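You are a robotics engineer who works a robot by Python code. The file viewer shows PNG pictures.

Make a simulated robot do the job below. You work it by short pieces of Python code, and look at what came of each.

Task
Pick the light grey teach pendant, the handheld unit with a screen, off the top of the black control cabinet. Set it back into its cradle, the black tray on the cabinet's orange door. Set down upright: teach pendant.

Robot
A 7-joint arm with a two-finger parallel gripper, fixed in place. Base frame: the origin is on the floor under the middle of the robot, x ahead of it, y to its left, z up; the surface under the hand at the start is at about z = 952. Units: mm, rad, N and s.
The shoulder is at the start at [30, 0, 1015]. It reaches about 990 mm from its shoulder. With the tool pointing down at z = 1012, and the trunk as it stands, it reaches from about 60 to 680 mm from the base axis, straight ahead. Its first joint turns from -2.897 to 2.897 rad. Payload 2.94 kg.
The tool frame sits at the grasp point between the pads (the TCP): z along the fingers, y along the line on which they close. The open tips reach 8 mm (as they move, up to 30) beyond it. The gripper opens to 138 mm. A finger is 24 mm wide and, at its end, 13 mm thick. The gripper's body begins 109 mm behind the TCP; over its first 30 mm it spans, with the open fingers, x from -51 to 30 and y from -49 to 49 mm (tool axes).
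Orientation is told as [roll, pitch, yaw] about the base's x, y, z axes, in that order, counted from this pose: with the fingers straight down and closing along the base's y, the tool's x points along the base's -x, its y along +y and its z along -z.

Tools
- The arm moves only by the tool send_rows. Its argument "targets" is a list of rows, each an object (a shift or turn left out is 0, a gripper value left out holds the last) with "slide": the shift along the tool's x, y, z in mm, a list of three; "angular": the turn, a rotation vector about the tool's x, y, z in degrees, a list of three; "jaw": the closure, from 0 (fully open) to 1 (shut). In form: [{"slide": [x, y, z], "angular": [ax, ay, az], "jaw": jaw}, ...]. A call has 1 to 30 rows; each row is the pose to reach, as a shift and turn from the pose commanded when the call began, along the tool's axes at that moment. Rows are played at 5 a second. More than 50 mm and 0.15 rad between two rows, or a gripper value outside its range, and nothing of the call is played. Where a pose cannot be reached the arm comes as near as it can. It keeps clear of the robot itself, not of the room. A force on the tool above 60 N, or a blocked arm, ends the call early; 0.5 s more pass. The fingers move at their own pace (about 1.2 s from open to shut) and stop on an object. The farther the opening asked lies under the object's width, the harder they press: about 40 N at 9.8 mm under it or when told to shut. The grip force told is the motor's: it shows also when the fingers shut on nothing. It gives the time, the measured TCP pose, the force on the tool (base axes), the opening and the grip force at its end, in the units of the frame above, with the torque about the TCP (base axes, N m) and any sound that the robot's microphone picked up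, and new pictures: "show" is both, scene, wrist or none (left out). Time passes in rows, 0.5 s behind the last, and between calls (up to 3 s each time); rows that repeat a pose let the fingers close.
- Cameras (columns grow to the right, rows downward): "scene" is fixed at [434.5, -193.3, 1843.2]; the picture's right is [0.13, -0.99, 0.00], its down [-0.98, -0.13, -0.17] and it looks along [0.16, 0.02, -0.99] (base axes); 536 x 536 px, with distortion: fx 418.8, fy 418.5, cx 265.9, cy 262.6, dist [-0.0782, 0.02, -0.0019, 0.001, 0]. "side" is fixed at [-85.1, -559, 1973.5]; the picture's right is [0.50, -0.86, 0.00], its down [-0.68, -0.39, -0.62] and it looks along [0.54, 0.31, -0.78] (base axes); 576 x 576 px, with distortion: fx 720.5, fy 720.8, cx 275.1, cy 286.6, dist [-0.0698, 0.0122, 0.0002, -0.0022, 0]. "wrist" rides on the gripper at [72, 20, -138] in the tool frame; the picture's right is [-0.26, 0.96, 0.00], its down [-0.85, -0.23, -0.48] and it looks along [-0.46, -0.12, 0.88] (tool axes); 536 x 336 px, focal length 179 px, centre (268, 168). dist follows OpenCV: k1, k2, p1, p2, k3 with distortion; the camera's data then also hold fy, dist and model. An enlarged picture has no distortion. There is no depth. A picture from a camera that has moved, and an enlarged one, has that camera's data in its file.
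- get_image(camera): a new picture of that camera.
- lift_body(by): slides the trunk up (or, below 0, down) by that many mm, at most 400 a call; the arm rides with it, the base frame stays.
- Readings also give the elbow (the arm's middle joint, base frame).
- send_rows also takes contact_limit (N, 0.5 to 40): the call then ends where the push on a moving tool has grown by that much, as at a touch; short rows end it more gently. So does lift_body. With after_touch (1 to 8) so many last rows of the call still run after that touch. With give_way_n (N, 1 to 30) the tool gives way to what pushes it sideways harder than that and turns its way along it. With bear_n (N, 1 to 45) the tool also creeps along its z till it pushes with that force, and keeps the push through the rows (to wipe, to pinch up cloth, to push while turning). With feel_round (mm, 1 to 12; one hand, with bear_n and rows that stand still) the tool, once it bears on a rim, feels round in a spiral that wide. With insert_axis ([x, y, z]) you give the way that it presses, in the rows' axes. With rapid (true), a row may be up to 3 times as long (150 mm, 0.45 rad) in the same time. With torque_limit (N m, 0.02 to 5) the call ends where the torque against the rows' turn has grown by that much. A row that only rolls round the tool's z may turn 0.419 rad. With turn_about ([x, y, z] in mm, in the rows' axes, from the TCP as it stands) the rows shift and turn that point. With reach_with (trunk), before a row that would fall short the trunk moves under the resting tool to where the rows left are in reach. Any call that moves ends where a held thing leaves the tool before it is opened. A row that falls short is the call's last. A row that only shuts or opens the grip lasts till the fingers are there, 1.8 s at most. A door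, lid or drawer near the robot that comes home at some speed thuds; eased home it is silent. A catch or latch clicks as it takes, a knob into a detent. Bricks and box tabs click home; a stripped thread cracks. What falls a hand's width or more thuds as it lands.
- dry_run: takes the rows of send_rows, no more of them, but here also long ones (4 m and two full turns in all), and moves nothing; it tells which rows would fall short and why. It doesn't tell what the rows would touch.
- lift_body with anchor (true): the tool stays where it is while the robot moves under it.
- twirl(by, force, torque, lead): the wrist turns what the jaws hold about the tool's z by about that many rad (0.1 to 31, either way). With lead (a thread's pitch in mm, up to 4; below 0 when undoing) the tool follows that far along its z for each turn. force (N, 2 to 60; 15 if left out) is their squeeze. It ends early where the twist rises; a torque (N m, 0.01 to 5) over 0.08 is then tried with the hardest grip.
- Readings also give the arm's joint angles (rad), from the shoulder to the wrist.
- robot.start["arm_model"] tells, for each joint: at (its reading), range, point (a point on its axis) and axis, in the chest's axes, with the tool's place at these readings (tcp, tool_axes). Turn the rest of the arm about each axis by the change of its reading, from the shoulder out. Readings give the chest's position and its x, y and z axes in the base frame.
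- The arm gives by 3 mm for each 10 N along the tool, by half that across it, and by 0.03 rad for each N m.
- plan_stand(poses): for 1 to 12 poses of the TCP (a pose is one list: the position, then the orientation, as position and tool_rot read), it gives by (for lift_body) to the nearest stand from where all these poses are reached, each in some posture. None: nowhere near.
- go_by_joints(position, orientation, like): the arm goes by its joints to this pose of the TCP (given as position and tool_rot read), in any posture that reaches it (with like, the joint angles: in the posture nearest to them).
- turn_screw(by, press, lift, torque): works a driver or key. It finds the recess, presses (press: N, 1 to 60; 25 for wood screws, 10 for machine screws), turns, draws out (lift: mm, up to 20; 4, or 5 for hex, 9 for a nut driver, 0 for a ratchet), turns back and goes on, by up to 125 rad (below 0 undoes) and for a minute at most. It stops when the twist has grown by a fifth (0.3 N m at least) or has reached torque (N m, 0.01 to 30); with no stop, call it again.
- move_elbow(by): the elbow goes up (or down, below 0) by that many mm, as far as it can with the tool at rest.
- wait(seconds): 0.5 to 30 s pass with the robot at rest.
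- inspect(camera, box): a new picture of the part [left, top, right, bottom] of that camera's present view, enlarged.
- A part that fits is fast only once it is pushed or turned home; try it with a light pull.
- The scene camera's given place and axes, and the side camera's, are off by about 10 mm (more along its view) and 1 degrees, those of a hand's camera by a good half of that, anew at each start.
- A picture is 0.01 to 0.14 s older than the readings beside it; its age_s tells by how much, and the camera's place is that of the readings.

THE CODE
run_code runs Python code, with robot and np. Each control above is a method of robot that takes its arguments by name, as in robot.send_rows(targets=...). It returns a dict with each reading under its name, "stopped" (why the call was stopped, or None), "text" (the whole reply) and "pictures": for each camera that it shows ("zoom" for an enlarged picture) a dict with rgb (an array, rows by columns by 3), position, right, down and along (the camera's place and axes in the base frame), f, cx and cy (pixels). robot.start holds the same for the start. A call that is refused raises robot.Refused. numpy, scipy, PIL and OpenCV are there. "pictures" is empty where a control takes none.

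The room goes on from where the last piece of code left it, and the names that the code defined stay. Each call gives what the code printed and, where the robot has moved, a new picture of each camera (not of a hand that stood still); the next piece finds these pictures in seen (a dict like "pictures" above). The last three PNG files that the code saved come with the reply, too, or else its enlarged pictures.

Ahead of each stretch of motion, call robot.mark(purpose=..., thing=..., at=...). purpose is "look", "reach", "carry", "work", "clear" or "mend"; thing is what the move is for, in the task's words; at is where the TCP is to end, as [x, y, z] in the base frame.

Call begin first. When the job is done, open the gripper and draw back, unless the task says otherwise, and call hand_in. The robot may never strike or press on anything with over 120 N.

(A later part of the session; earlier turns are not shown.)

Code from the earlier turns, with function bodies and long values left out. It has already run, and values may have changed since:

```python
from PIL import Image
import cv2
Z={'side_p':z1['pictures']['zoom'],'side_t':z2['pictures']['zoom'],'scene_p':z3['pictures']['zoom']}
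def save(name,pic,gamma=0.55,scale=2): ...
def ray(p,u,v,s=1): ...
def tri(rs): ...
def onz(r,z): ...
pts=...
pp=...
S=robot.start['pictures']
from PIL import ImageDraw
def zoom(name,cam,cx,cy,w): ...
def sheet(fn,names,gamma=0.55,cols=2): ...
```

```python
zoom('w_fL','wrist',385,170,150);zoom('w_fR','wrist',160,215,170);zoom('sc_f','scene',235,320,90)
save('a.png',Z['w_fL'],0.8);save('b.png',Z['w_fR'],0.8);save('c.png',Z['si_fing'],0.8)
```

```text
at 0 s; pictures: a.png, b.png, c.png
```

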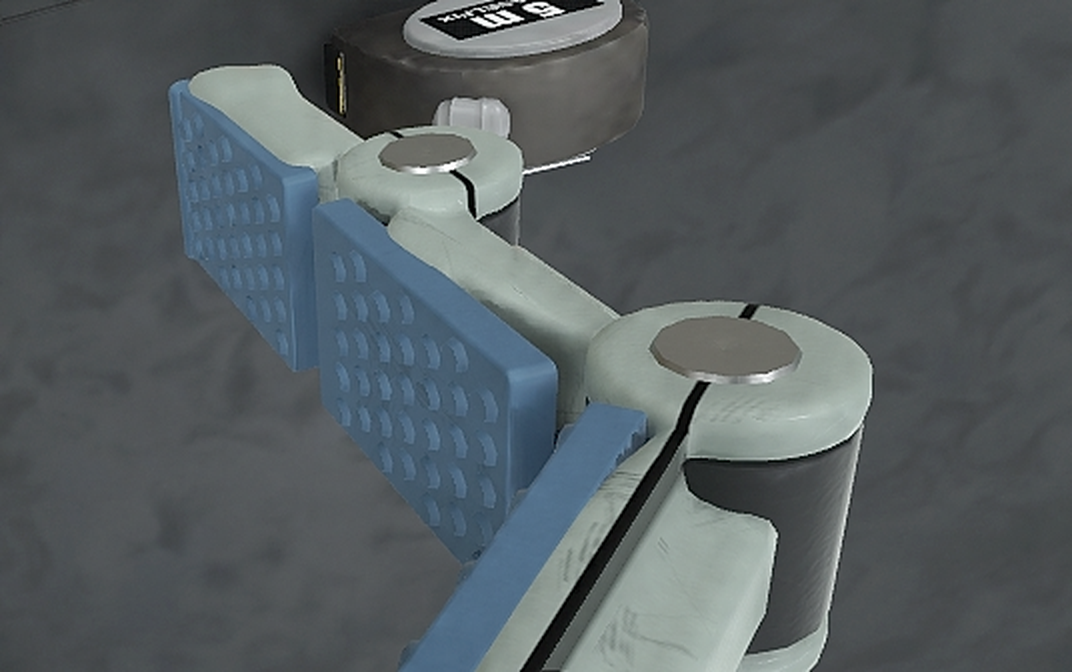

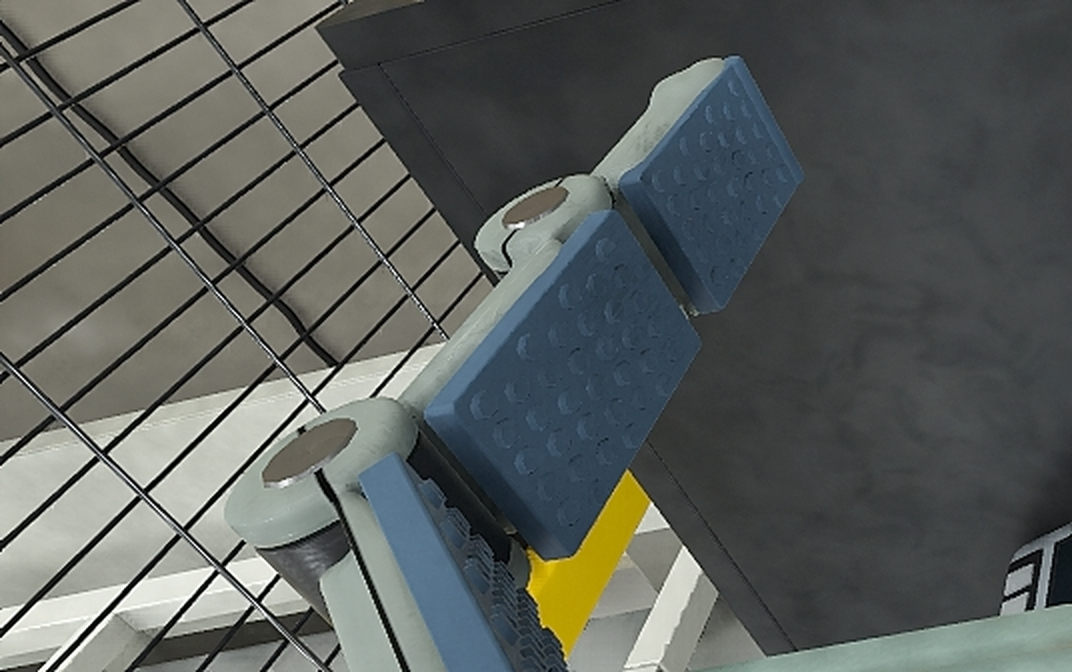

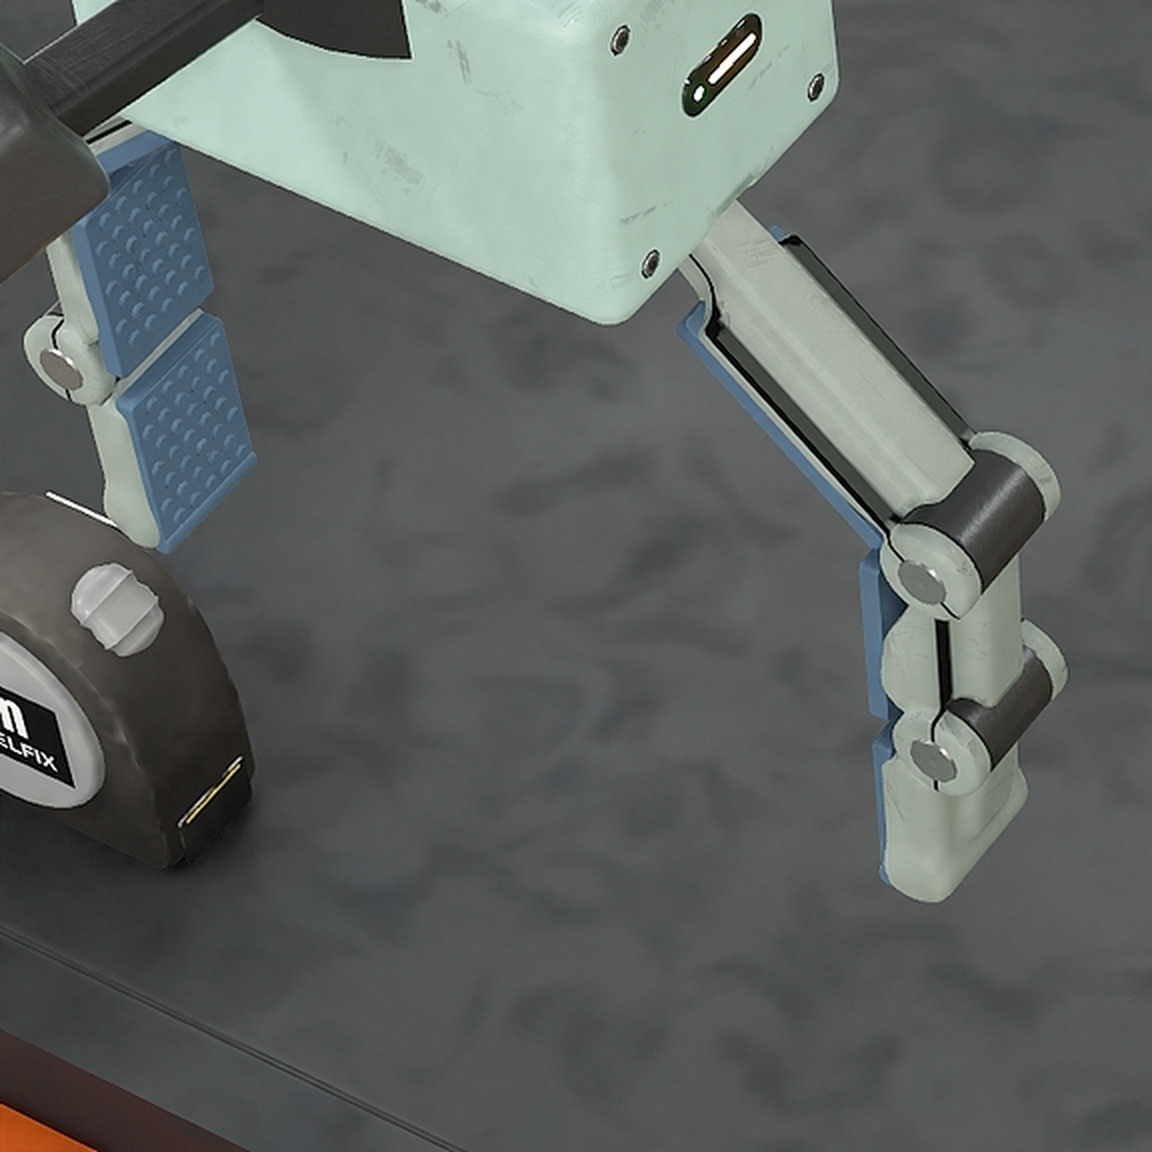

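```python
from scipy.optimize import least_squares
from scipy.spatial.transform import Rotation as Rot
for k in Z:
    if 'cam' not in Z[k]: Z[k]['cam']=k.split('_')[0]
OBS={}
def add(n,k,u,v,s=1): OBS.setdefault(n,[]).append((k,(u+.5)/s-.5,(v+.5)/s-.5))
for n,d in {**pts,**pp}.items():
    for k,uv in d.items(): add(n,k,*uv,2)
add('FR','sc_FR',308,127);add('FR','si_FR',259,234);add('FR','w_FR',195,177)
add('BR','sc_BR',226,264);add('BR','si_BR',253,260)
add('BL','sc_BL',302,276);add('BL','w_BL',233,190)
add('FL','sc_FL',1,191);add('FL','w_FL',470,194)
add('tp1','sc_FR',176,439);add('tp1','wrist_t',234,204,2)
add('tp2','sc_FR',171,502);add('tp2','wrist_t',210,152,2)
add('tp3','sc_FR',73,489);add('tp3','wrist_t',283,128,2)
add('tp4','si_tape',265,261);add('tp4','w_tape',249,122)
add('hL1','w_fL',427,151,2);add('hL1','si_fing',60,370,2)
add('hL2','w_fL',726,346,2)
add('hR1','w_fR',535,205,2);add('hR1','si_fing',933,762,2)
add('hR2','w_fR',309,450,2);add('hR2','si_fing',921,584,2)
add('padLa','w_fL',171,86,2);add('padLa','si_fing',167,552,2)
add('padLb','w_fL',186,254,2);add('padLb','si_fing',257,460,2)
add('padRa','w_fR',739,57,2);add('padRb','w_fR',804,177,2)
R0=np.diag([-1.,1,-1])
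def Rtool(rpy): return Rot.from_euler('xyz',rpy).as_matrix()@R0
P0=np.array(robot.start['position']);RT0=Rtool(robot.start['tool_rot'])
cams=['scene','side','wrist']
def campose(p,c):
    R=np.array([p['right'],p['down'],p['along']]).T
    U,_,Vt=np.linalg.svd(R);R=U@Vt
    return np.array(p['position'])+R@c[:3], R@Rot.from_rotvec(c[3:]).as_matrix()
def proj(p,c,X):
    o,R=campose(p,c);q=(np.atleast_2d(X)-o)@R
    return np.c_[p['f']*q[:,0]/q[:,2]+p['cx'],p['f']*q[:,1]/q[:,2]+p['cy']]
init={'hL2':[424,-13,1275],'padRa':[426,-162,1211],'padRb':[450,-162,1211]}
extra=[]
def solve():
    global C,PT
    names=list(OBS)
    X0=[init[n] if n in init else tri([ray(Z[k],u,v) for k,u,v in OBS[n]])[0] for n in names]
    def unpack(x): return {c:x[6*i:6*i+6] for i,c in enumerate(cams)},{n:x[18+3*i:21+3*i] for i,n in enumerate(names)}
    def res(x):
        C,P=unpack(x);r=[]
        for c in cams:
            s=0.55 if c=='wrist' else 1
            r+=list(C[c][:3]/(np.array([7,7,12])*s))+list(C[c][3:]/(0.012*s))
        for n in names:
            sg=3 if 'knob' in n or 'pad' in n else 1.0
            for k,u,v in OBS[n]: r+=list((proj(Z[k],C[Z[k]['cam']],P[n])[0]-[u,v])/sg)
        zt=np.mean([P[n][2] for n in('FR','BR','BL','FL')])
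        r+=[(P[n][2]-zt)/0.5 for n in('FR','BR','BL','FL')]+[(zt-952)/2]
        r+=[(P[n][2]-1)/2 for n in('tp1','tp2','tp3','tp4')]
        T=lambda n:(P[n]-P0)@RT0
        for a,b in(('hL1','hR1'),('hL2','hR2'),('padLa','padRa'),('padLb','padRb')): r+=list((T(a)-T(b)*[1,-1,1])/0.5)
        r+=list((T('padLa')-T('padLb')*[-1,1,1])/0.7)+list((T('padLa')-[11.5,69,8])/[1.5,1,1.5])
        r+=[(P['scr TL'][2]-P['scr TR'][2])/.5,(P['scr BL'][2]-P['scr BR'][2])/.5]
        r+=list((P['scr TL']-P['scr BL'])[:2]/.5)+list((P['scr TR']-P['scr BR'])[:2]/.5)
        w=['Lwall front top','Rwall front top','Lwall back top','Rwall back top']
        r+=[(P[n][2]-P[w[0]][2])/.7 for n in w[1:]]+[(P['front L top'][2]-P['front R top'][2])/.7]
        for f in extra: r+=list(f(C,P))
        return np.array(r)
    x0=np.r_[np.zeros(18),np.ravel(X0)]
    s=least_squares(res,x0,x_scale=np.r_[[10,10,10,.01,.01,.01]*3,np.ones(len(x0)-18)*10],loss='soft_l1',f_scale=2)
    C,PT=unpack(s.x)
    cov=np.linalg.inv(s.jac.T@s.jac);sd=np.sqrt(np.diag(cov))
    print('cost',s.cost,len(s.fun)-len(x0))
    for c in cams: print(c,C[c][:3],np.degrees(C[c][3:]))
    for i,n in enumerate(names): print(n,PT[n].round(1),'sd',sd[18+3*i:21+3*i].round(1),[round(float(np.linalg.norm(proj(Z[k],C[Z[k]['cam']],PT[n])[0]-[u,v])),1) for k,u,v in OBS[n]])
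solve()
for n in('hL1','hL2','padLa'):print(n,(PT[n]-P0)@RT0)
```

```text
cost 15.77838043504657 77
scene [  6.273   4.285 -13.019] [ 0.68  -0.399  0.246]
side [2.849 6.494 5.039] [-0.256  0.205  0.104]
wrist [ 5.338 -0.505 -5.628] [ 0.132 -0.199 -0.129]
Lwall front top [349.7 -96.7 655.2] sd [1.6 1.1 2.8] [0.2, 0.3, 0.6]
Rwall front top [ 349.5 -342.8  655. ] sd [1.7 1.3 2.9] [1.1, 1.4, 0.4]
front L top [ 346.6 -101.1  642.5] sd [1.6 1.1 2.9] [0.8, 1.2, 0.5]
front R top [ 346.7 -338.6  642.4] sd [1.7 1.3 3. ] [0.2, 0.6, 1.5]
Lwall back top [447.9 -97.1 655.3] sd [1.6 1.1 2.9] [0.4, 0.5]
Rwall back top [ 448.4 -342.7  655.2] sd [1.7 1.3 2.9] [0.2, 0.2]
knob R [ 412.7 -289.   835.9] sd [1.8 1.4 4.1] [0.9, 0.1, 1.1]
knob L [ 412.8 -230.7  835.6] sd [1.8 1.4 4.3] [1.3, 1.0, 1.8]
scr TL [ 768.1 -128.8 1058.4] sd [2.  1.  2.2] [0.4, 0.2]
scr TR [ 820.  -277.6 1058.4] sd [2.3 1.3 2.2] [0.5, 0.2]
scr BL [ 768.  -128.8  975.9] sd [2.  1.  2.3] [0.2, 0.2, 0.2]
scr BR [ 819.9 -277.7  975.9] sd [2.3 1.3 2.3] [0.4, 0.5, 0.5]
FR [ 492.  -460.   957.8] sd [1.4 1.6 2.3] [0.6, 0.0, 1.1]
BR [1000.  -459.8  957.6] sd [3.2 2.2 2.4] [0.2, 0.2]
BL [999.7 420.7 957.6] sd [3.7 3.8 2.4] [0.0, 0.1]
FL [491.2 419.9 957.7] sd [1.6 3.4 2.4] [0.2, 0.1]
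tp1 [ 291.2 -648.2    1. ] sd [3.2 2.6 2. ] [0.0, 0.1]
tp2 [ 241.1 -648.5    1.1] sd [3.2 2.6 2. ] [0.1, 0.3]
tp3 [ 240.9 -568.1    1. ] sd [3.1 2.5 2. ] [0.1, 0.3]
tp4 [290.  417.1   0.4] sd [3.1 2.6 2. ] [0.3, 0.6]
hL1 [ 426.4  -10.6 1242.9] sd [1.  0.6 2.1] [0.4, 0.6]
hL2 [ 426.4   -9.4 1282.8] sd [1.  0.6 2.1] [0.0]
hR1 [ 426.4 -176.1 1243. ] sd [0.9 0.5 2. ] [0.1, 0.1]
hR2 [ 426.4 -177.1 1283. ] sd [0.9 0.6 2.1] [0.2, 0.3]
padLa [ 426.4  -25.  1209.6] sd [0.5 0.8 1.7] [0.8, 1.9]
padLb [ 450.   -25.2 1209.4] sd [0.6 0.9 1.8] [0.6, 1.2]
padRa [ 426.5 -161.5 1209.7] sd [0.7 0.9 1.8] [1.5]
padRb [ 450.  -161.3 1209.5] sd [0.7 1.  1.9] [0.8]
hL1 [ 11.854  82.711 -23.509]
hL2 [ 11.836  83.812 -63.374]
padLa [11.743 68.265  9.887]
at 0 s; pictures: none, as the robot has not moved
```

```python
def cray(k,u,v,s=1):
    p=Z[k];u=(u+.5)/s-.5;v=(v+.5)/s-.5
    o,R=campose(p,C[p['cam']]);d=R@np.array([(u-p['cx'])/p['f'],(v-p['cy'])/p['f'],1]);return o,d/np.linalg.norm(d)
def onp(r,ax,val):
    o,d=r;return (o+d*(val-o[ax])/d[ax]).round(1)
print('floor back L',onp(cray('side_t',315,282,2),0,448),'back R',onp(cray('side_t',950,626,2),0,448))
print('front bottom',onp(cray('side_t',803,921,2),0,346.7),onp(cray('side_t',143,547,2),0,346.7))
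print('door top',onp(cray('side_t',900,72,2),0,448),'disc',onp(cray('side_t',835,314,2),0,441),onp(cray('side_t',640,98,2),0,441))
print('scene: door front/back',onp(cray('scene_t',800,435,2),2,925),onp(cray('scene_t',800,355,2),2,925),'cab front',onp(cray('sc_FR',347,183),2,957.7))
print('inner walls',onp(cray('scene_t',92,677,2),2,655),onp(cray('scene_t',848,778,2),2,655))
def contour(k,thr):
    g=cv2.cvtColor(Z[k]['rgb'],cv2.COLOR_RGB2GRAY)
    m=(g>thr).astype(np.uint8)
    return m
sil={'scene_p':[(300,309),(500,270),(700,231),(850,202),(940,280),(960,362),(100,468),(115,543),(135,640),(300,703),(500,660),(750,606),(955,462),(97,372),(112,353),(912,206),(150,698)],
'side_p':[(300,240),(500,266),(800,305),(110,322),(100,362),(91,450),(89,600),(300,699),(600,741),(850,777),(1000,565),(975,690),(1018,440),(140,243),(157,231),(100,663),(948,776)],
'wrist_p':[(400,320),(600,222),(200,420),(800,219),(840,267),(875,357),(888,415),(735,165)]}
def boxpts(c,yaw,L,T,H,r,R=None):
    u=np.random.RandomState(0).randn(3000,3);u/=np.linalg.norm(u,axis=1)[:,None]
    q=np.sign(u)*(np.array([T,L,H])/2-r)+r*u
    R=Rot.from_euler('z',yaw).as_matrix() if R is None else R
    return q@R.T+c
def sres(k,pl,X,s=2):
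    h=cv2.convexHull(proj(Z[k],C[Z[k]['cam']],X).astype(np.float32))
    return [cv2.pointPolygonTest(h,((u+.5)/s-.5,(v+.5)/s-.5),True) for u,v in pl]
def f(x):
    X=boxpts(np.array([x[0],x[1],(x[2]+x[3])/2]),x[4]/100,x[5],x[6],x[3]-x[2],x[7])
    return np.concatenate([sres(k,pl,X) for k,pl in sil.items()])
s=least_squares(f,[826,-192,957,1077,33.5,220,70,12],diff_step=1e-3)
print(s.x,s.fun.round(1));print(np.sqrt(np.diag(np.linalg.inv(s.jac.T@s.jac))))
PB=s.x
```

```text
floor back L [448.  -98.6 619.8] back R [ 448.  -334.7  619.5]
front bottom [ 346.7 -339.4  612.3] [346.7 -99.1 610.3]
door top [ 448.  -305.9  937.4] disc [ 441.  -293.6  801.6] [ 441.  -230.8  868.2]
scene: door front/back [ 448.8 -288.3  925. ] [ 468.4 -286.1  925. ] cab front [ 471.4 -477.3  957.7]
inner walls [350.1 -99.1 655. ] [ 350.3 -340.6  655. ]
[ 828.926 -190.842  959.873 1069.325   33.965  234.786   75.697   14.02 ] [-1.1 -0.5  0.2  0.8  0.6  1.5 -0.8 -0.7 -1.  -1.2 -0.2  1.1 -0.6  0.9  0.1 -0.  -0.9 -1.  -0.6  0.1 -0.   0.2  0.6  0.6  2.3  1.7  0.6  0.2 -0.3
  0.   0.6  0.2  0.1 -2.  -0.9 -1.   0.  -0.6 -0.6  0.8  1.  -0.6]
[0.327 0.14  0.669 0.636 0.228 0.361 0.697 0.675]
at 0 s; pictures: none, as the robot has not moved
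```

```python
T0=lambda X:((X-P0)@RT0).round(1)
for nm,k,u,v in [('prox pad top','si_fing',678,333),('prox pad bot','si_fing',872,549),('mid pad top','si_fing',861,562),('mid pad bot','si_fing',870,712),('dist pad top','si_fing',873,744),('dist pad bot','si_fing',880,876),('h2 outer','si_fing',978,600),('h1 outer','si_fing',985,778),('tip outer','si_fing',935,900),('body corner','si_fing',610,323),
  ('w prox a','w_fR',402,458),('w prox b','w_fR',515,670),('w h2 out','w_fL',868,350),('w h1 out','w_fL',520,150)]:
    print(nm,T0(onp(cray(k,u,v,2),0,426.6 if 'body' not in nm else 408)))
AM=robot.start['arm_model']
def fk(q,zc):
    R=np.eye(3);t=np.zeros(3);P=[];A=[]
    for i in range(7):
        p=np.array(AM['point'][i]);a=np.array(AM['axis'][i]);a=a/np.linalg.norm(a)
        P.append(R@p+t+[0,0,zc]);A.append(R@a)
        Ri=Rot.from_rotvec(a*(q[i]-AM['at'][i])).as_matrix()
        t=t+R@(p-Ri@p);R=R@Ri
    return R@np.array(AM['tcp'])+t+[0,0,zc],R@np.array(AM['tool_axes']).T,np.array(P),np.array(A)
def Rg(yaw,th,tilt=0):
    # closing axis along pendant normal, hand leaning to the pendant's left by th, top tilted to the robot by tilt (deg)
    B=np.array([[0,1,0],[1,0,0],[0,0,-1.]]).T
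    return Rot.from_euler('z',yaw,degrees=True).as_matrix()@Rot.from_euler('y',-tilt,degrees=True).as_matrix()@Rot.from_euler('x',-th,degrees=True).as_matrix()@B
def rpy(R): return Rot.from_matrix(R@R0.T).as_euler('xyz')
pc=np.array([PB[0],PB[1],0]);py=PB[4]/100;u=np.array([-np.sin(py),np.cos(py),0]);n=np.array([np.cos(py),np.sin(py),0])
print(np.degrees(py))
for th,s_,dy in [(0,0,0),(45,20,6),(50,25,4),(55,30,3),(55,30,2),(55,40,2),(60,40,1),(60,50,0),(60,60,0),(65,50,0),(70,50,0)]:
    R=Rg(np.degrees(py)+dy,th);p=pc+u*s_+[0,0,1050];w=p-272*R[:,2]
    r=robot.plan_stand(poses=[list(p)+list(rpy(R))])
    print(th,s_,dy,w.round(),round(np.hypot(w[0]-30,w[1]),1),r['text'][:200].replace('\n',' | '))
```

```text
prox pad top [ 11.7 -44.4 -94.9]
prox pad bot [ 11.7 -75.4 -66. ]
mid pad top [ 11.7 -73.1 -62. ]
mid pad bot [ 11.6 -71.7 -28.3]
dist pad top [ 11.6 -71.6 -21. ]
dist pad bot [ 11.6 -70.2  10.9]
h2 outer [ 11.7 -93.7 -65. ]
h1 outer [ 11.6 -92.1 -24.8]
tip outer [ 11.6 -80.5  10.6]
body corner [  30.3  -47.8 -114.5]
w prox a [ 11.7 -70.6 -67.4]
w prox b [ 11.7 -42.7 -92.7]
w h2 out [ 11.7  90.5 -66.8]
w h1 out [ 11.6  89.4 -27.3]
19.460753891558824
0 0 0 [ 829. -191. 1322.] 821.4 by: None
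45 20 6 [ 740.    2. 1242.] 709.6 by: None
50 25 4 [ 738.   24. 1225.] 708.0 by: None
55 30 3 [ 734.   43. 1206.] 705.1 by: None
55 30 2 [ 737.   45. 1206.] 708.8 by: None
55 40 2 [ 734.   54. 1206.] 706.2 by: None
60 40 1 [ 733.   68. 1186.] 706.5 by: None
60 50 0 [ 734.   78. 1186.] 708.1 by: None
60 60 0 [ 730.   88. 1186.] 705.9 by: None
65 50 0 [ 730.   89. 1165.] 705.7 by: None
70 50 0 [ 727.   97. 1143.] 703.9 by: None
at 0 s; pictures: scene, wrist, side
```

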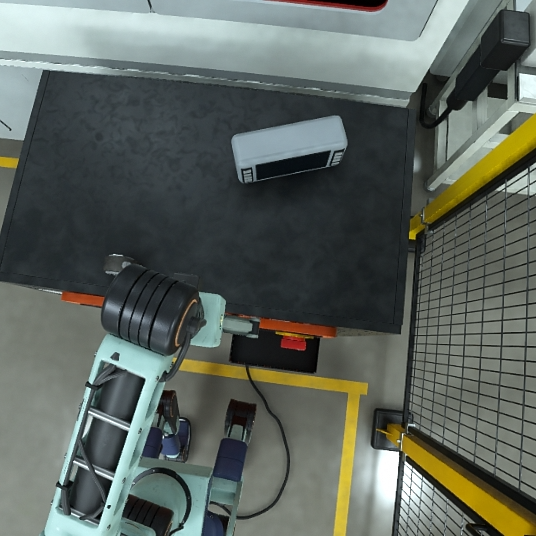

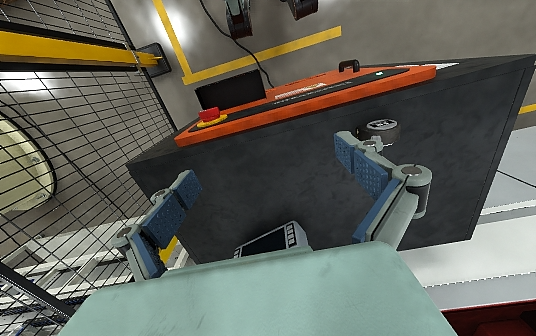

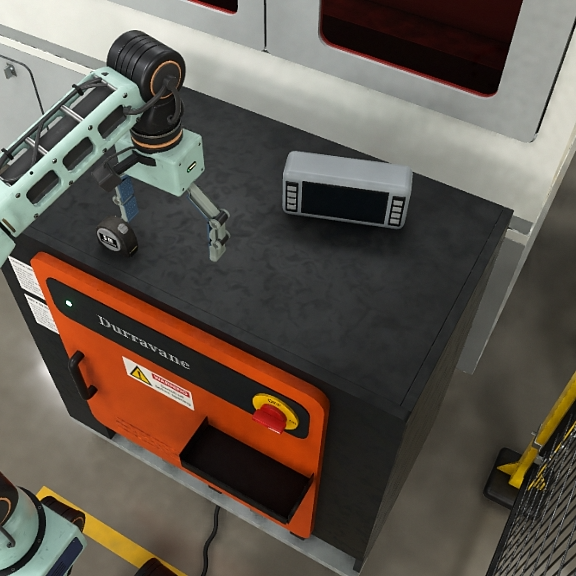

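```python
cmdP=np.array([438.5,-93.3,1219.8]);cmdR=R0.copy()
def rows_for(poses,jaws=None):
    out=[]
    for i,(p,R) in enumerate(poses):
        r={'slide':[float(x) for x in cmdR.T@(np.array(p)-cmdP)],'angular':[float(x) for x in Rot.from_matrix(cmdR.T@R).as_rotvec(degrees=True)]}
        if jaws is not None and jaws[i] is not None: r['jaw']=float(jaws[i])
        out.append(r)
    return out
for th,s_,dy in [(60,50,0),(55,30,3),(55,30,5),(55,30,7),(55,30,10),(55,30,14),(55,30,20)]:
    R=Rg(np.degrees(py)+dy,th);p=pc+u*s_+[0,0,1050];w=p-272*R[:,2]
    r=robot.plan_stand(poses=[list(p)+list(rpy(R))])
    print(th,s_,dy,w.round(),round(np.hypot(w[0]-30,w[1]),1),r['text'][:200].replace('\n',' | '))
    print('    ',robot.dry_run(targets=rows_for([(p,R)]))['text'])
```

```text
60 50 0 [ 734.   78. 1186.] 708.1 by: None
     would fall short: row 1 (row 1: the arm is stretched; short by 15.0 mm and 0.052 rad; the last pose is in reach with the trunk moved by 100.0 mm; with reach_with the robot looks for a place from which the rows are in reach)
55 30 3 [ 734.   43. 1206.] 705.1 by: None
     would fall short: row 1 (row 1: the arm is stretched; short by 20.0 mm and 0.07 rad; the last pose is in reach with the trunk moved by 100.0 mm; with reach_with the robot looks for a place from which the rows are in reach)
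55 30 5 [ 727.   40. 1206.] 697.8 by: None
     would fall short: row 1 (row 1: the arm is stretched; short by 11.0 mm and 0.035 rad; the last pose is in reach with the trunk moved by 50.0 mm; with reach_with the robot looks for a place from which the rows are in reach)
55 30 7 [ 720.   37. 1206.] 690.6 by: None
     every row is in reach
55 30 10 [ 709.   31. 1206.] 680.1 by: None
     every row is in reach
55 30 14 [ 696.   23. 1206.] 666.5 by: 200.0
     every row is in reach
55 30 20 [ 677.    9. 1206.] 647.4 by: 200.0
     every row is in reach
at 0 s; pictures: scene, wrist, side
```

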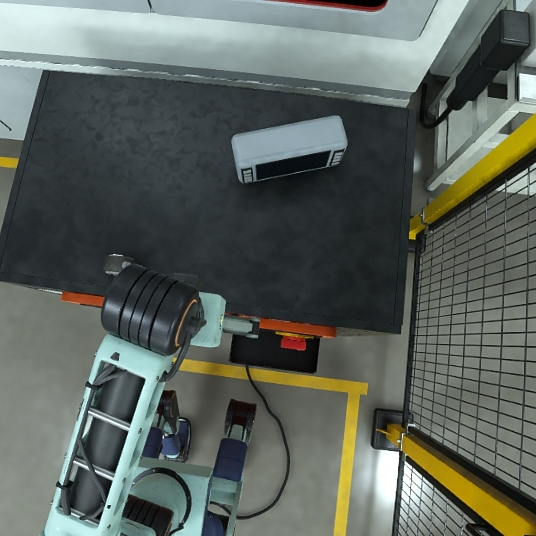

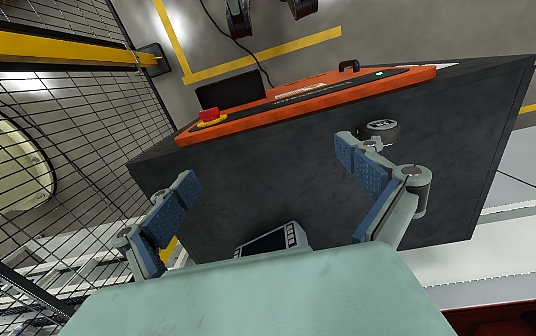

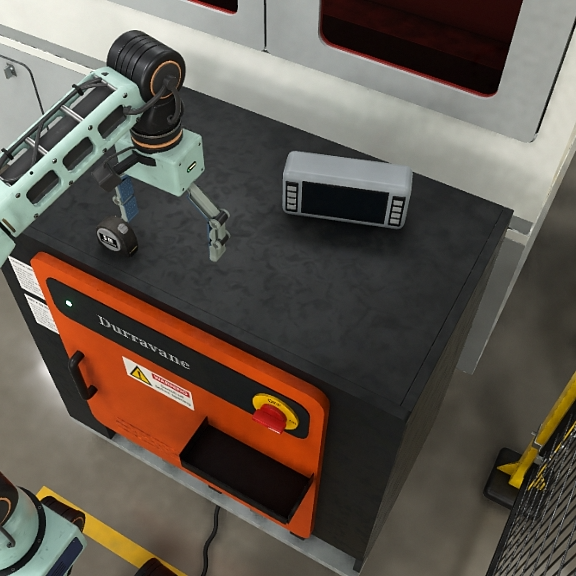

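```python
from scipy.spatial.transform import Slerp
from math import comb
def bez(cp,t):
    cp=np.array(cp,float);m=len(cp)-1
    return sum(comb(m,i)*t**i*(1-t)**(m-i)*cp[i] for i in range(m+1))
def ease(t): return 0.5-0.5*np.cos(np.pi*t)
def path(cp,Ra,Rb,N,r0=0,r1=1):
    sl=Slerp([0,1],Rot.from_matrix([Ra,Rb]))
    ts=np.linspace(0,1,400);Ps=np.array([bez(cp,t) for t in ts]);L=np.r_[0,np.cumsum(np.linalg.norm(np.diff(Ps,axis=0),axis=1))]+ts*1e-6
    out=[]
    for i in range(1,N+1):
        e=ease(i/N);t=np.interp(e*L[-1],L,ts)
        out.append((bez(cp,t),sl(np.clip((e-r0)/(r1-r0),0,1)).as_matrix()))
    return out
def steps(ps):
    a=[(cmdP,cmdR)]+ps
    return max(np.linalg.norm(a[i+1][0]-a[i][0]) for i in range(len(ps))),max(Rot.from_matrix(a[i][1].T@a[i+1][1]).magnitude() for i in range(len(ps)))
def ik(q,p,R,zc):
    q=np.array(q,float)
    for _ in range(60):
        t,Rt,P,A=fk(q,zc)
        e=np.r_[(p-t)/300,Rot.from_matrix(R@Rt.T).as_rotvec()]
        if np.linalg.norm(e)<1e-5:break
        J=np.r_[np.cross(A,t-P).T/300,A.T]
        q+=J.T@np.linalg.solve(J@J.T+1e-4*np.eye(6),e)
    return q,np.linalg.norm(e)
TH=55
Rgr=Rg(np.degrees(py)+3,TH);pgr=pc+u*30+[0,0,1050];ppre=pgr-100*Rgr[:,2]
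p1=path([cmdP,ppre-90*Rgr[:,2]+[-30,-20,20],ppre],cmdR,Rgr,20,0,0.95)
print(steps(p1))
Rt=Rg(0,TH,8)
p2=path([ppre,pgr],Rgr,Rgr,6)
p3=path([pgr,pgr+[-30,10,110],[450,-190,1150],[335,-190,1180],[335,-190,1000]],Rgr,Rt,25,0.05,0.9)
p4=path([[335,-190,1000],[335,-190,775]],Rt,Rt,6)+path([[335,-190,775],[380,-190,775],[380,-190,715]],Rt,Rt,4)
for zc in (1136,1166):
    q=np.array(robot.start['joint angles']);q,_=ik(q,cmdP,cmdR,zc)
    for i,(p,R) in enumerate(p1+p2+p3+p4):
        q,e=ik(q,p,R,zc)
        if i in(9,19,25,30,40,50,56,60):
            P=fk(q,zc)[2];print(i,p.round(),q.round(2),round(e,4),'elb',P[3].round(),'j5',P[4].round(),'wr',P[5].round())
```

```text
(np.float64(29.538678843226613), 0.12212622035094135)
9 [ 622.  -67. 1185.] [-0.11  0.36 -0.05  1.43 -0.46  1.08  0.82] 0.0 elb [ 187.   16. 1462.] j5 [ 303.   24. 1471.] wr [ 535.   38. 1421.]
19 [ 788.  -87. 1107.] [-0.26  1.08 -0.28  0.65 -0.73  1.25  1.51] 0.0 elb [ 354.   77. 1278.] j5 [ 468.   97. 1295.] wr [ 703.  119. 1263.]
25 [ 819. -163. 1050.] [-0.11  1.27 -0.26  0.42 -0.71  1.2   1.44] 0.0 elb [ 382.   32. 1211.] j5 [ 497.   41. 1232.] wr [ 734.   43. 1206.]
30 [ 783. -161. 1093.] [-0.18  1.03 -0.3   0.79 -0.74  1.11  1.53] 0.0 elb [ 352.   49. 1293.] j5 [ 469.   54. 1301.] wr [ 701.   46. 1248.]
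40 [ 455. -184. 1140.] [-0.57  0.18 -0.52  2.08 -1.05  1.07  2.2 ] 0.0 elb [ 119.   37. 1485.] j5 [ 228.   40. 1441.] wr [ 414.   37. 1294.]
50 [ 335. -190. 1000.] [-0.6   0.32 -0.52  2.51 -1.25  0.87  2.85] 0.0 elb [ 157.   67. 1468.] j5 [ 229.   59. 1375.] wr [ 313.   33. 1154.]
56 [ 335. -190.  775.] [-0.56  1.15 -0.39  2.3  -1.57  0.57  3.63] 0.0 elb [ 327.  169. 1253.] j5 [ 344.  132. 1144.] wr [313.  33. 929.]
60 [ 380. -190.  715.] [-0.49  1.31 -0.36  2.06 -1.45  0.59  3.5 ] 0.0 elb [ 350.  156. 1199.] j5 [ 374.  124. 1089.] wr [358.  33. 869.]
9 [ 622.  -67. 1185.] [-0.13  0.37 -0.07  1.5  -0.48  1.01  0.85] 0.0 elb [ 191.   18. 1489.] j5 [ 308.   25. 1490.] wr [ 535.   38. 1421.]
19 [ 788.  -87. 1107.] [-0.28  1.09 -0.3   0.71 -0.72  1.2   1.56] 0.0 elb [ 355.   82. 1302.] j5 [ 470.  101. 1311.] wr [ 703.  119. 1263.]
25 [ 819. -163. 1050.] [-0.13  1.29 -0.29  0.47 -0.7   1.15  1.49] 0.0 elb [ 383.   35. 1234.] j5 [ 499.   44. 1247.] wr [ 734.   43. 1206.]
30 [ 783. -161. 1093.] [-0.2   1.06 -0.32  0.83 -0.73  1.06  1.58] 0.0 elb [ 355.   54. 1315.] j5 [ 472.   58. 1315.] wr [ 701.   46. 1248.]
40 [ 455. -184. 1140.] [-0.63  0.25 -0.59  2.12 -1.06  1.    2.26] 0.0 elb [ 136.   53. 1508.] j5 [ 241.   51. 1456.] wr [ 414.   37. 1294.]
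50 [ 335. -190. 1000.] [-0.66  0.46 -0.58  2.51 -1.27  0.76  2.95] 0.0 elb [ 187.   98. 1476.] j5 [ 250.   81. 1379.] wr [ 313.   33. 1154.]
56 [ 335. -190.  775.] [-0.61  1.27 -0.42  2.24 -1.55  0.5   3.68] 0.0 elb [ 328.  190. 1244.] j5 [ 344.  147. 1136.] wr [313.  33. 929.]
60 [ 380. -190.  715.] [-0.52  1.41 -0.38  1.99 -1.4   0.55  3.51] 0.0 elb [ 349.  169. 1194.] j5 [ 373.  133. 1085.] wr [358.  33. 869.]
at 0 s; pictures: none, as the robot has not moved
```

```python
FL=np.diag([-1.,-1,1])
def RG(yaw,th,tilt=0): return Rg(yaw,th,tilt)@FL
def ease(t,a=0.25):
    v=1/(1-a)
    return v*t*t/(2*a) if t<a else (1-v*(1-t)**2/(2*a) if t>1-a else v*(t-a/2))
Rgr=RG(np.degrees(py)+3,TH)
p1=path([cmdP,ppre-90*Rgr[:,2]+[-30,-20,20],ppre],cmdR,Rgr,21,0,0.98)
print(steps(p1))
p2=path([ppre,pgr],Rgr,Rgr,6)
R1=RG(0,TH,0);Rt=RG(0,TH,8)
p3=path([pgr,pgr+[-30,10,110],[450,-190,1150],[350,-190,1180],[350,-190,1000]],Rgr,R1,25,0.05,0.9)
p4=path([[350,-190,1000],[350,-190,775]],R1,R1,6)+path([[350,-190,775],[380,-190,775],[380,-190,715]],R1,Rt,4)
zc=1156
q=np.array(robot.start['joint angles']);q,_=ik(q,cmdP,cmdR,zc);Q=[]
for i,(p,R) in enumerate(p1+p2+p3+p4):
    q,e=ik(q,p,R,zc);Q.append(q.copy())
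    if i in(9,20,26,31,41,51,57,61):
        P=fk(q,zc)[2];print(i,p.round(),q.round(2),round(e,4),'elb',P[3].round(),'j5',P[4].round(),'wr',P[5].round())
Q=np.array(Q);rg=np.array(AM['range']);ok=(Q.min(0)>rg[:,0]).all() and (Q.max(0)<rg[:,1]).all();print(ok)
if ok:
    robot.mark(purpose='reach',thing='teach pendant',at=[float(x) for x in pgr])
    r=robot.lift_body(by=140,anchor=True);print(r['text'])
    print(robot.dry_run(targets=rows_for(p1+p2))['text'])
```

```text
(np.float64(23.978541967956094), 0.13672886477747045)
9 [ 611.  -68. 1188.] [-0.07  0.68  0.08  0.96 -0.55  1.65 -0.74] 0.0 elb [ 282.   20. 1414.] j5 [ 396.   34. 1441.] wr [ 631.   65. 1424.]
20 [ 788.  -87. 1107.] [-0.17  1.07  0.02  0.69 -1.01  1.29 -1.53] 0.0 elb [ 358.   56. 1297.] j5 [ 473.   77. 1309.] wr [ 703.  119. 1263.]
26 [ 819. -163. 1050.] [-0.06  1.27  0.03  0.46 -1.    1.21 -1.62] 0.0 elb [ 384.   21. 1229.] j5 [ 499.   28. 1245.] wr [ 734.   43. 1206.]
31 [ 778. -161. 1096.] [-0.07  1.02  0.    0.84 -1.02  1.17 -1.5 ] 0.0 elb [ 353.   22. 1316.] j5 [ 470.   30. 1318.] wr [ 698.   47. 1252.]
41 [ 476. -183. 1141.] [-0.16  0.27 -0.08  1.99 -1.08  1.16 -1.  ] 0.0 elb [ 157.   18. 1494.] j5 [ 265.   26. 1449.] wr [ 448.   38. 1297.]
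51 [ 350. -190. 1000.] [-0.19  0.4  -0.1   2.4  -1.23  1.   -0.41] 0.0 elb [ 200.   29. 1474.] j5 [ 270.   33. 1380.] wr [ 350.   33. 1156.]
57 [ 350. -190.  775.] [-0.22  1.13 -0.11  2.17 -1.51  0.84  0.17] 0.0 elb [ 362.   71. 1280.] j5 [ 381.   62. 1165.] wr [350.  33. 931.]
61 [ 380. -190.  715.] [-0.24  1.31 -0.13  2.02 -1.61  0.84  0.39] 0.0 elb [ 377.   81. 1217.] j5 [ 394.   70. 1102.] wr [358.  33. 869.]
True
t: 2.6
position: [438.0, -92.9, 1219.1]
tool_rot: [-0.001, 0.001, 0.0]
wrist_force: [-0.7, 0.2, 0.5]
moment: [-0.01, 0.02, 0.02]
opening: 137.9
grip_force: 0.1
joint angles: [0.201, 0.094, -0.024, 1.623, 0.002, 1.426, -0.225]
elbow: [95.8, -14.7, 1507.1]
trunk travel left (down, up): [-375.0, 79.0]
chest position: [0.6, -0.1, 1153.2]
chest axes: [[1.0, 0.0, 0.0], [0.0, 1.0, 0.0], [0.0, 0.0, 1.0]]
every row is in reach
at 3 s; pictures: scene, wrist, side
```

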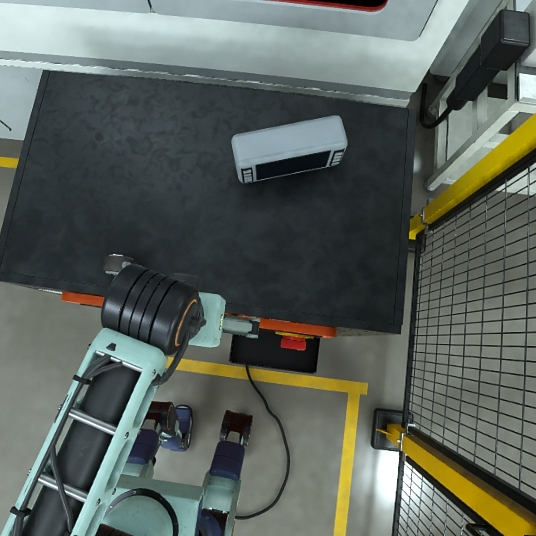

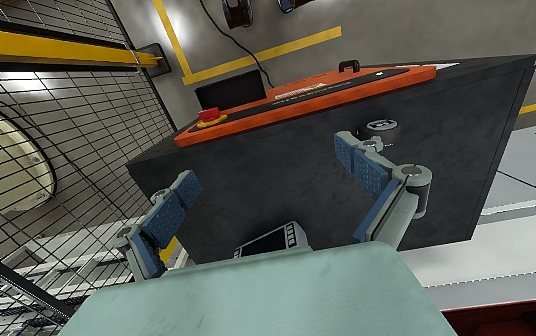

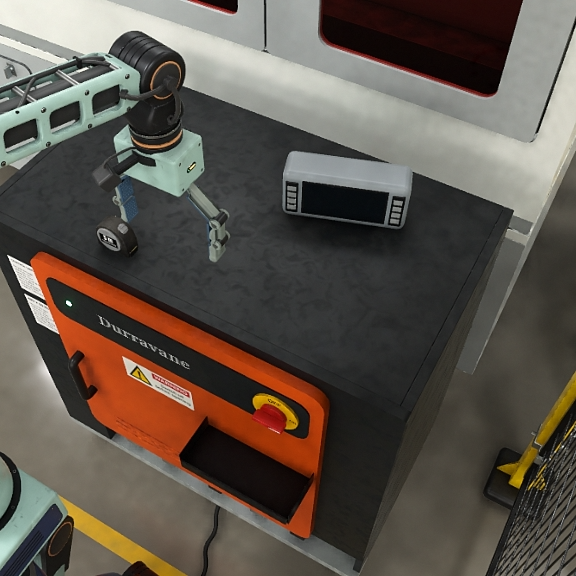

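```python
def go(ps,jaws=None,**kw):
    global cmdP,cmdR,last
    last=robot.send_rows(targets=rows_for(ps,jaws),**kw)
    if last['stopped']: cmdP=np.array(last['position']);cmdR=Rtool(last['tool_rot'])
    else: cmdP,cmdR=np.array(ps[-1][0],float),ps[-1][1]
    print(last['text']);print('stopped',last['stopped'],'err',np.array(last['position'])-ps[-1][0],Rot.from_matrix(Rtool(last['tool_rot'])@ps[-1][1].T).as_rotvec(degrees=True))
    return last
robot.mark(purpose='reach',thing='teach pendant',at=[float(x) for x in ppre])
r=go(p1,[None]*12+[0.15]*9)
```

```text
t: 7.3
position: [786.6, -88.3, 1106.0]
tool_rot: [0.001, 0.957, 1.964]
wrist_force: [0.3, 0.6, -0.7]
moment: [0.02, 0.02, 0.0]
opening: 116.5
grip_force: 0.0
joint angles: [-0.173, 1.066, 0.005, 0.696, -0.988, 1.285, -1.534]
elbow: [356.0, 55.4, 1296.8]
joints allow a turn about the tool's z of: [4.712, -1.396]
trunk travel left (down, up): [-375.0, 79.0]
chest position: [0.6, -0.1, 1153.2]
chest axes: [[1.0, 0.0, 0.0], [0.0, 1.0, 0.0], [0.0, 0.0, 1.0]]
stopped None err [-1.036 -1.446 -1.358] [0.143 0.095 0.021]
at 7 s; pictures: scene, wrist, side
```

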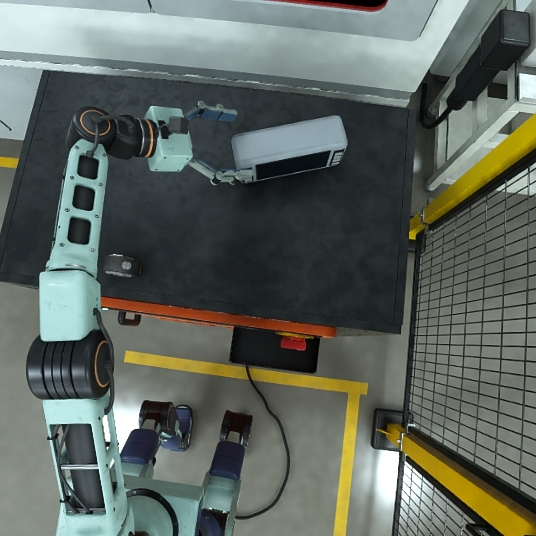

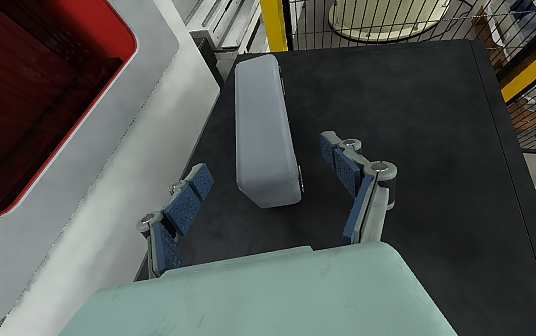

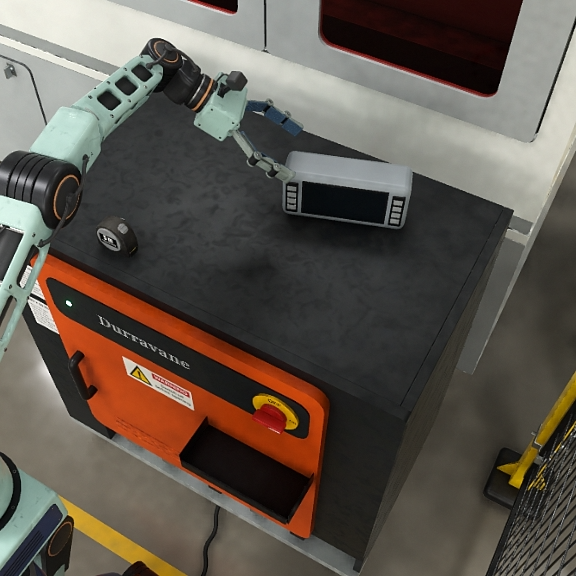

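```python
P1=np.array(last['position']);RT1=Rtool(last['tool_rot'])
zoom('w1','wrist',270,135,290);zoom('sc1','scene',222,143,100);zoom('si1','side',272,140,100)
XP=boxpts(np.array([PB[0],PB[1],(PB[2]+PB[3])/2]),PB[4]/100,PB[5],PB[6],PB[3]-PB[2],PB[7])
def overlay(fn,k,hulls=[],points=[],lines=[],gamma=0.7):
    p=Z[k];a=((p['rgb']/255.)**gamma*255).astype(np.uint8);a=cv2.resize(a,None,fx=2,fy=2,interpolation=cv2.INTER_CUBIC)
    pr=lambda X:(proj(p,C[p['cam']],np.array(X,float))+.5)*2-.5
    for X in hulls: cv2.polylines(a,[np.round(cv2.convexHull(pr(X).astype(np.float32))).astype(np.int32)],True,(255,0,0),1)
    for X in points: cv2.circle(a,tuple(int(round(v)) for v in pr(X)[0]),2,(255,0,0),-1)
    for X in lines: cv2.polylines(a,[np.round(pr(X)).astype(np.int32)],False,(0,255,0),1)
    Image.fromarray(a).save(fn)
overlay('a.png','w1',[XP]);overlay('b.png','sc1',[XP]);overlay('c.png','si1',[XP])
```

```text
at 7 s; pictures: a.png, b.png, c.png
```

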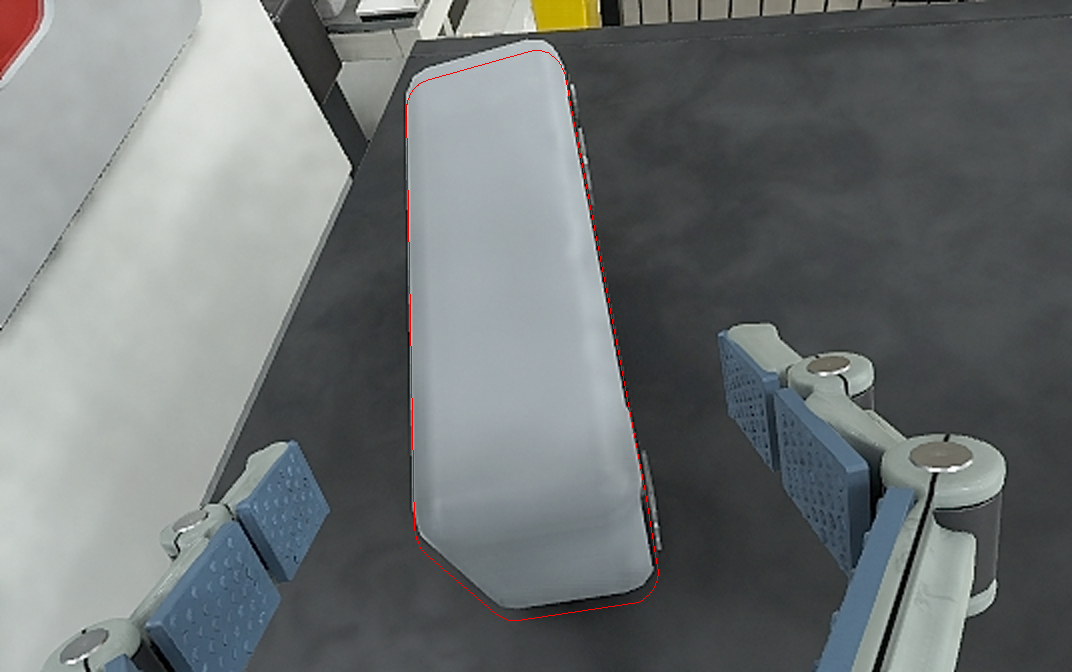

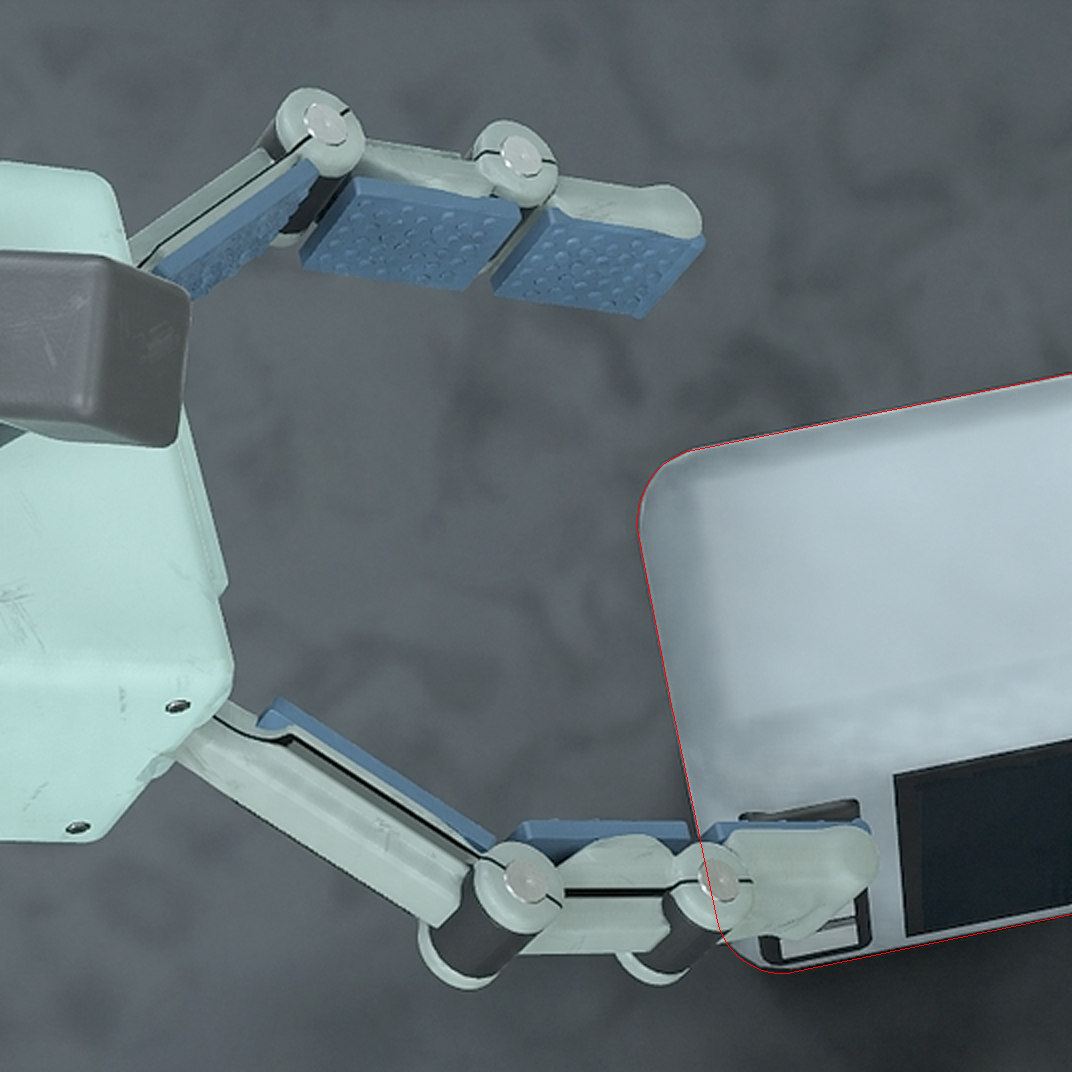

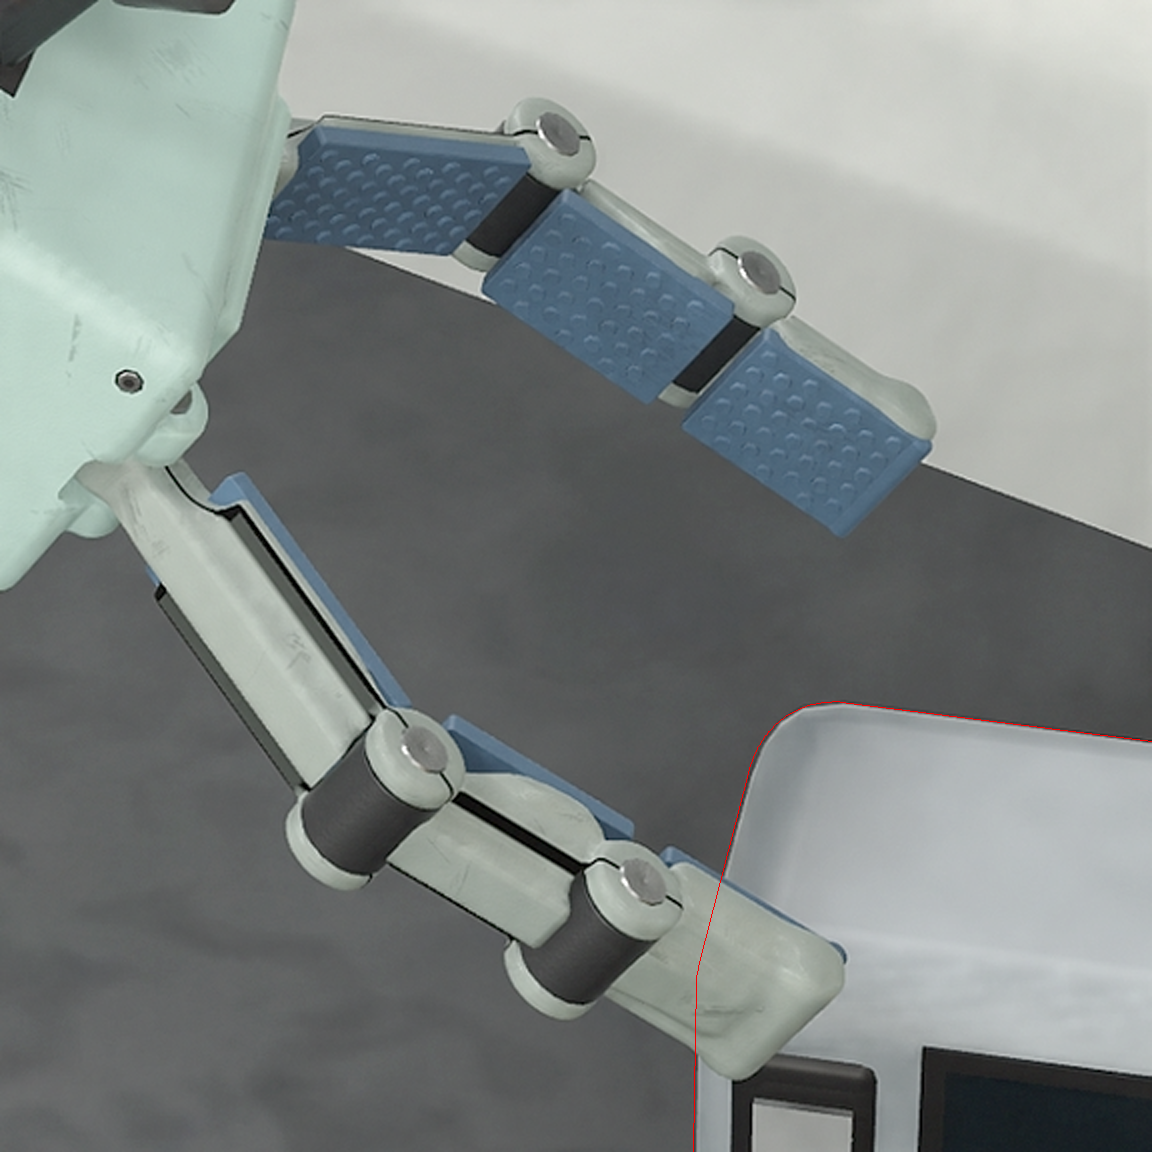

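```python
for nme,w_,sc_,si_ in [('1L1',(828,364),(718,880),(643,881)),('1L2',(940,456),(527,880),(424,749)),('1R1',(189,522),(521,156),(759,272)),('1R2',(84,645),(325,124),(558,133))]:
    add(nme,'w1',*w_,2);add(nme,'sc1',*sc_,2);add(nme,'si1',*si_,2)
    print(nme,(tri([cray('sc1',*sc_,2),cray('si1',*si_,2)])[0]-P1)@RT1)
zoom('w1_BR','wrist',245,58,90);zoom('w1_FR','wrist',472,45,90)
sheet('a.png',['w1_BR','w1_FR'])
zoom('sc_t2','scene',275,350,98);save('b.png',Z['sc_t2'],0.5,3)
zoom('si_t2','side',290,500,96);save('c.png',Z['si_t2'],0.5,2)
```

```text
1L1 [  8.478  70.964 -17.932]
1L2 [  8.657  72.04  -57.783]
1R1 [  8.572 -73.498 -17.943]
1R2 [  8.638 -74.56  -57.957]
at 7 s; pictures: a.png, b.png, c.png
```

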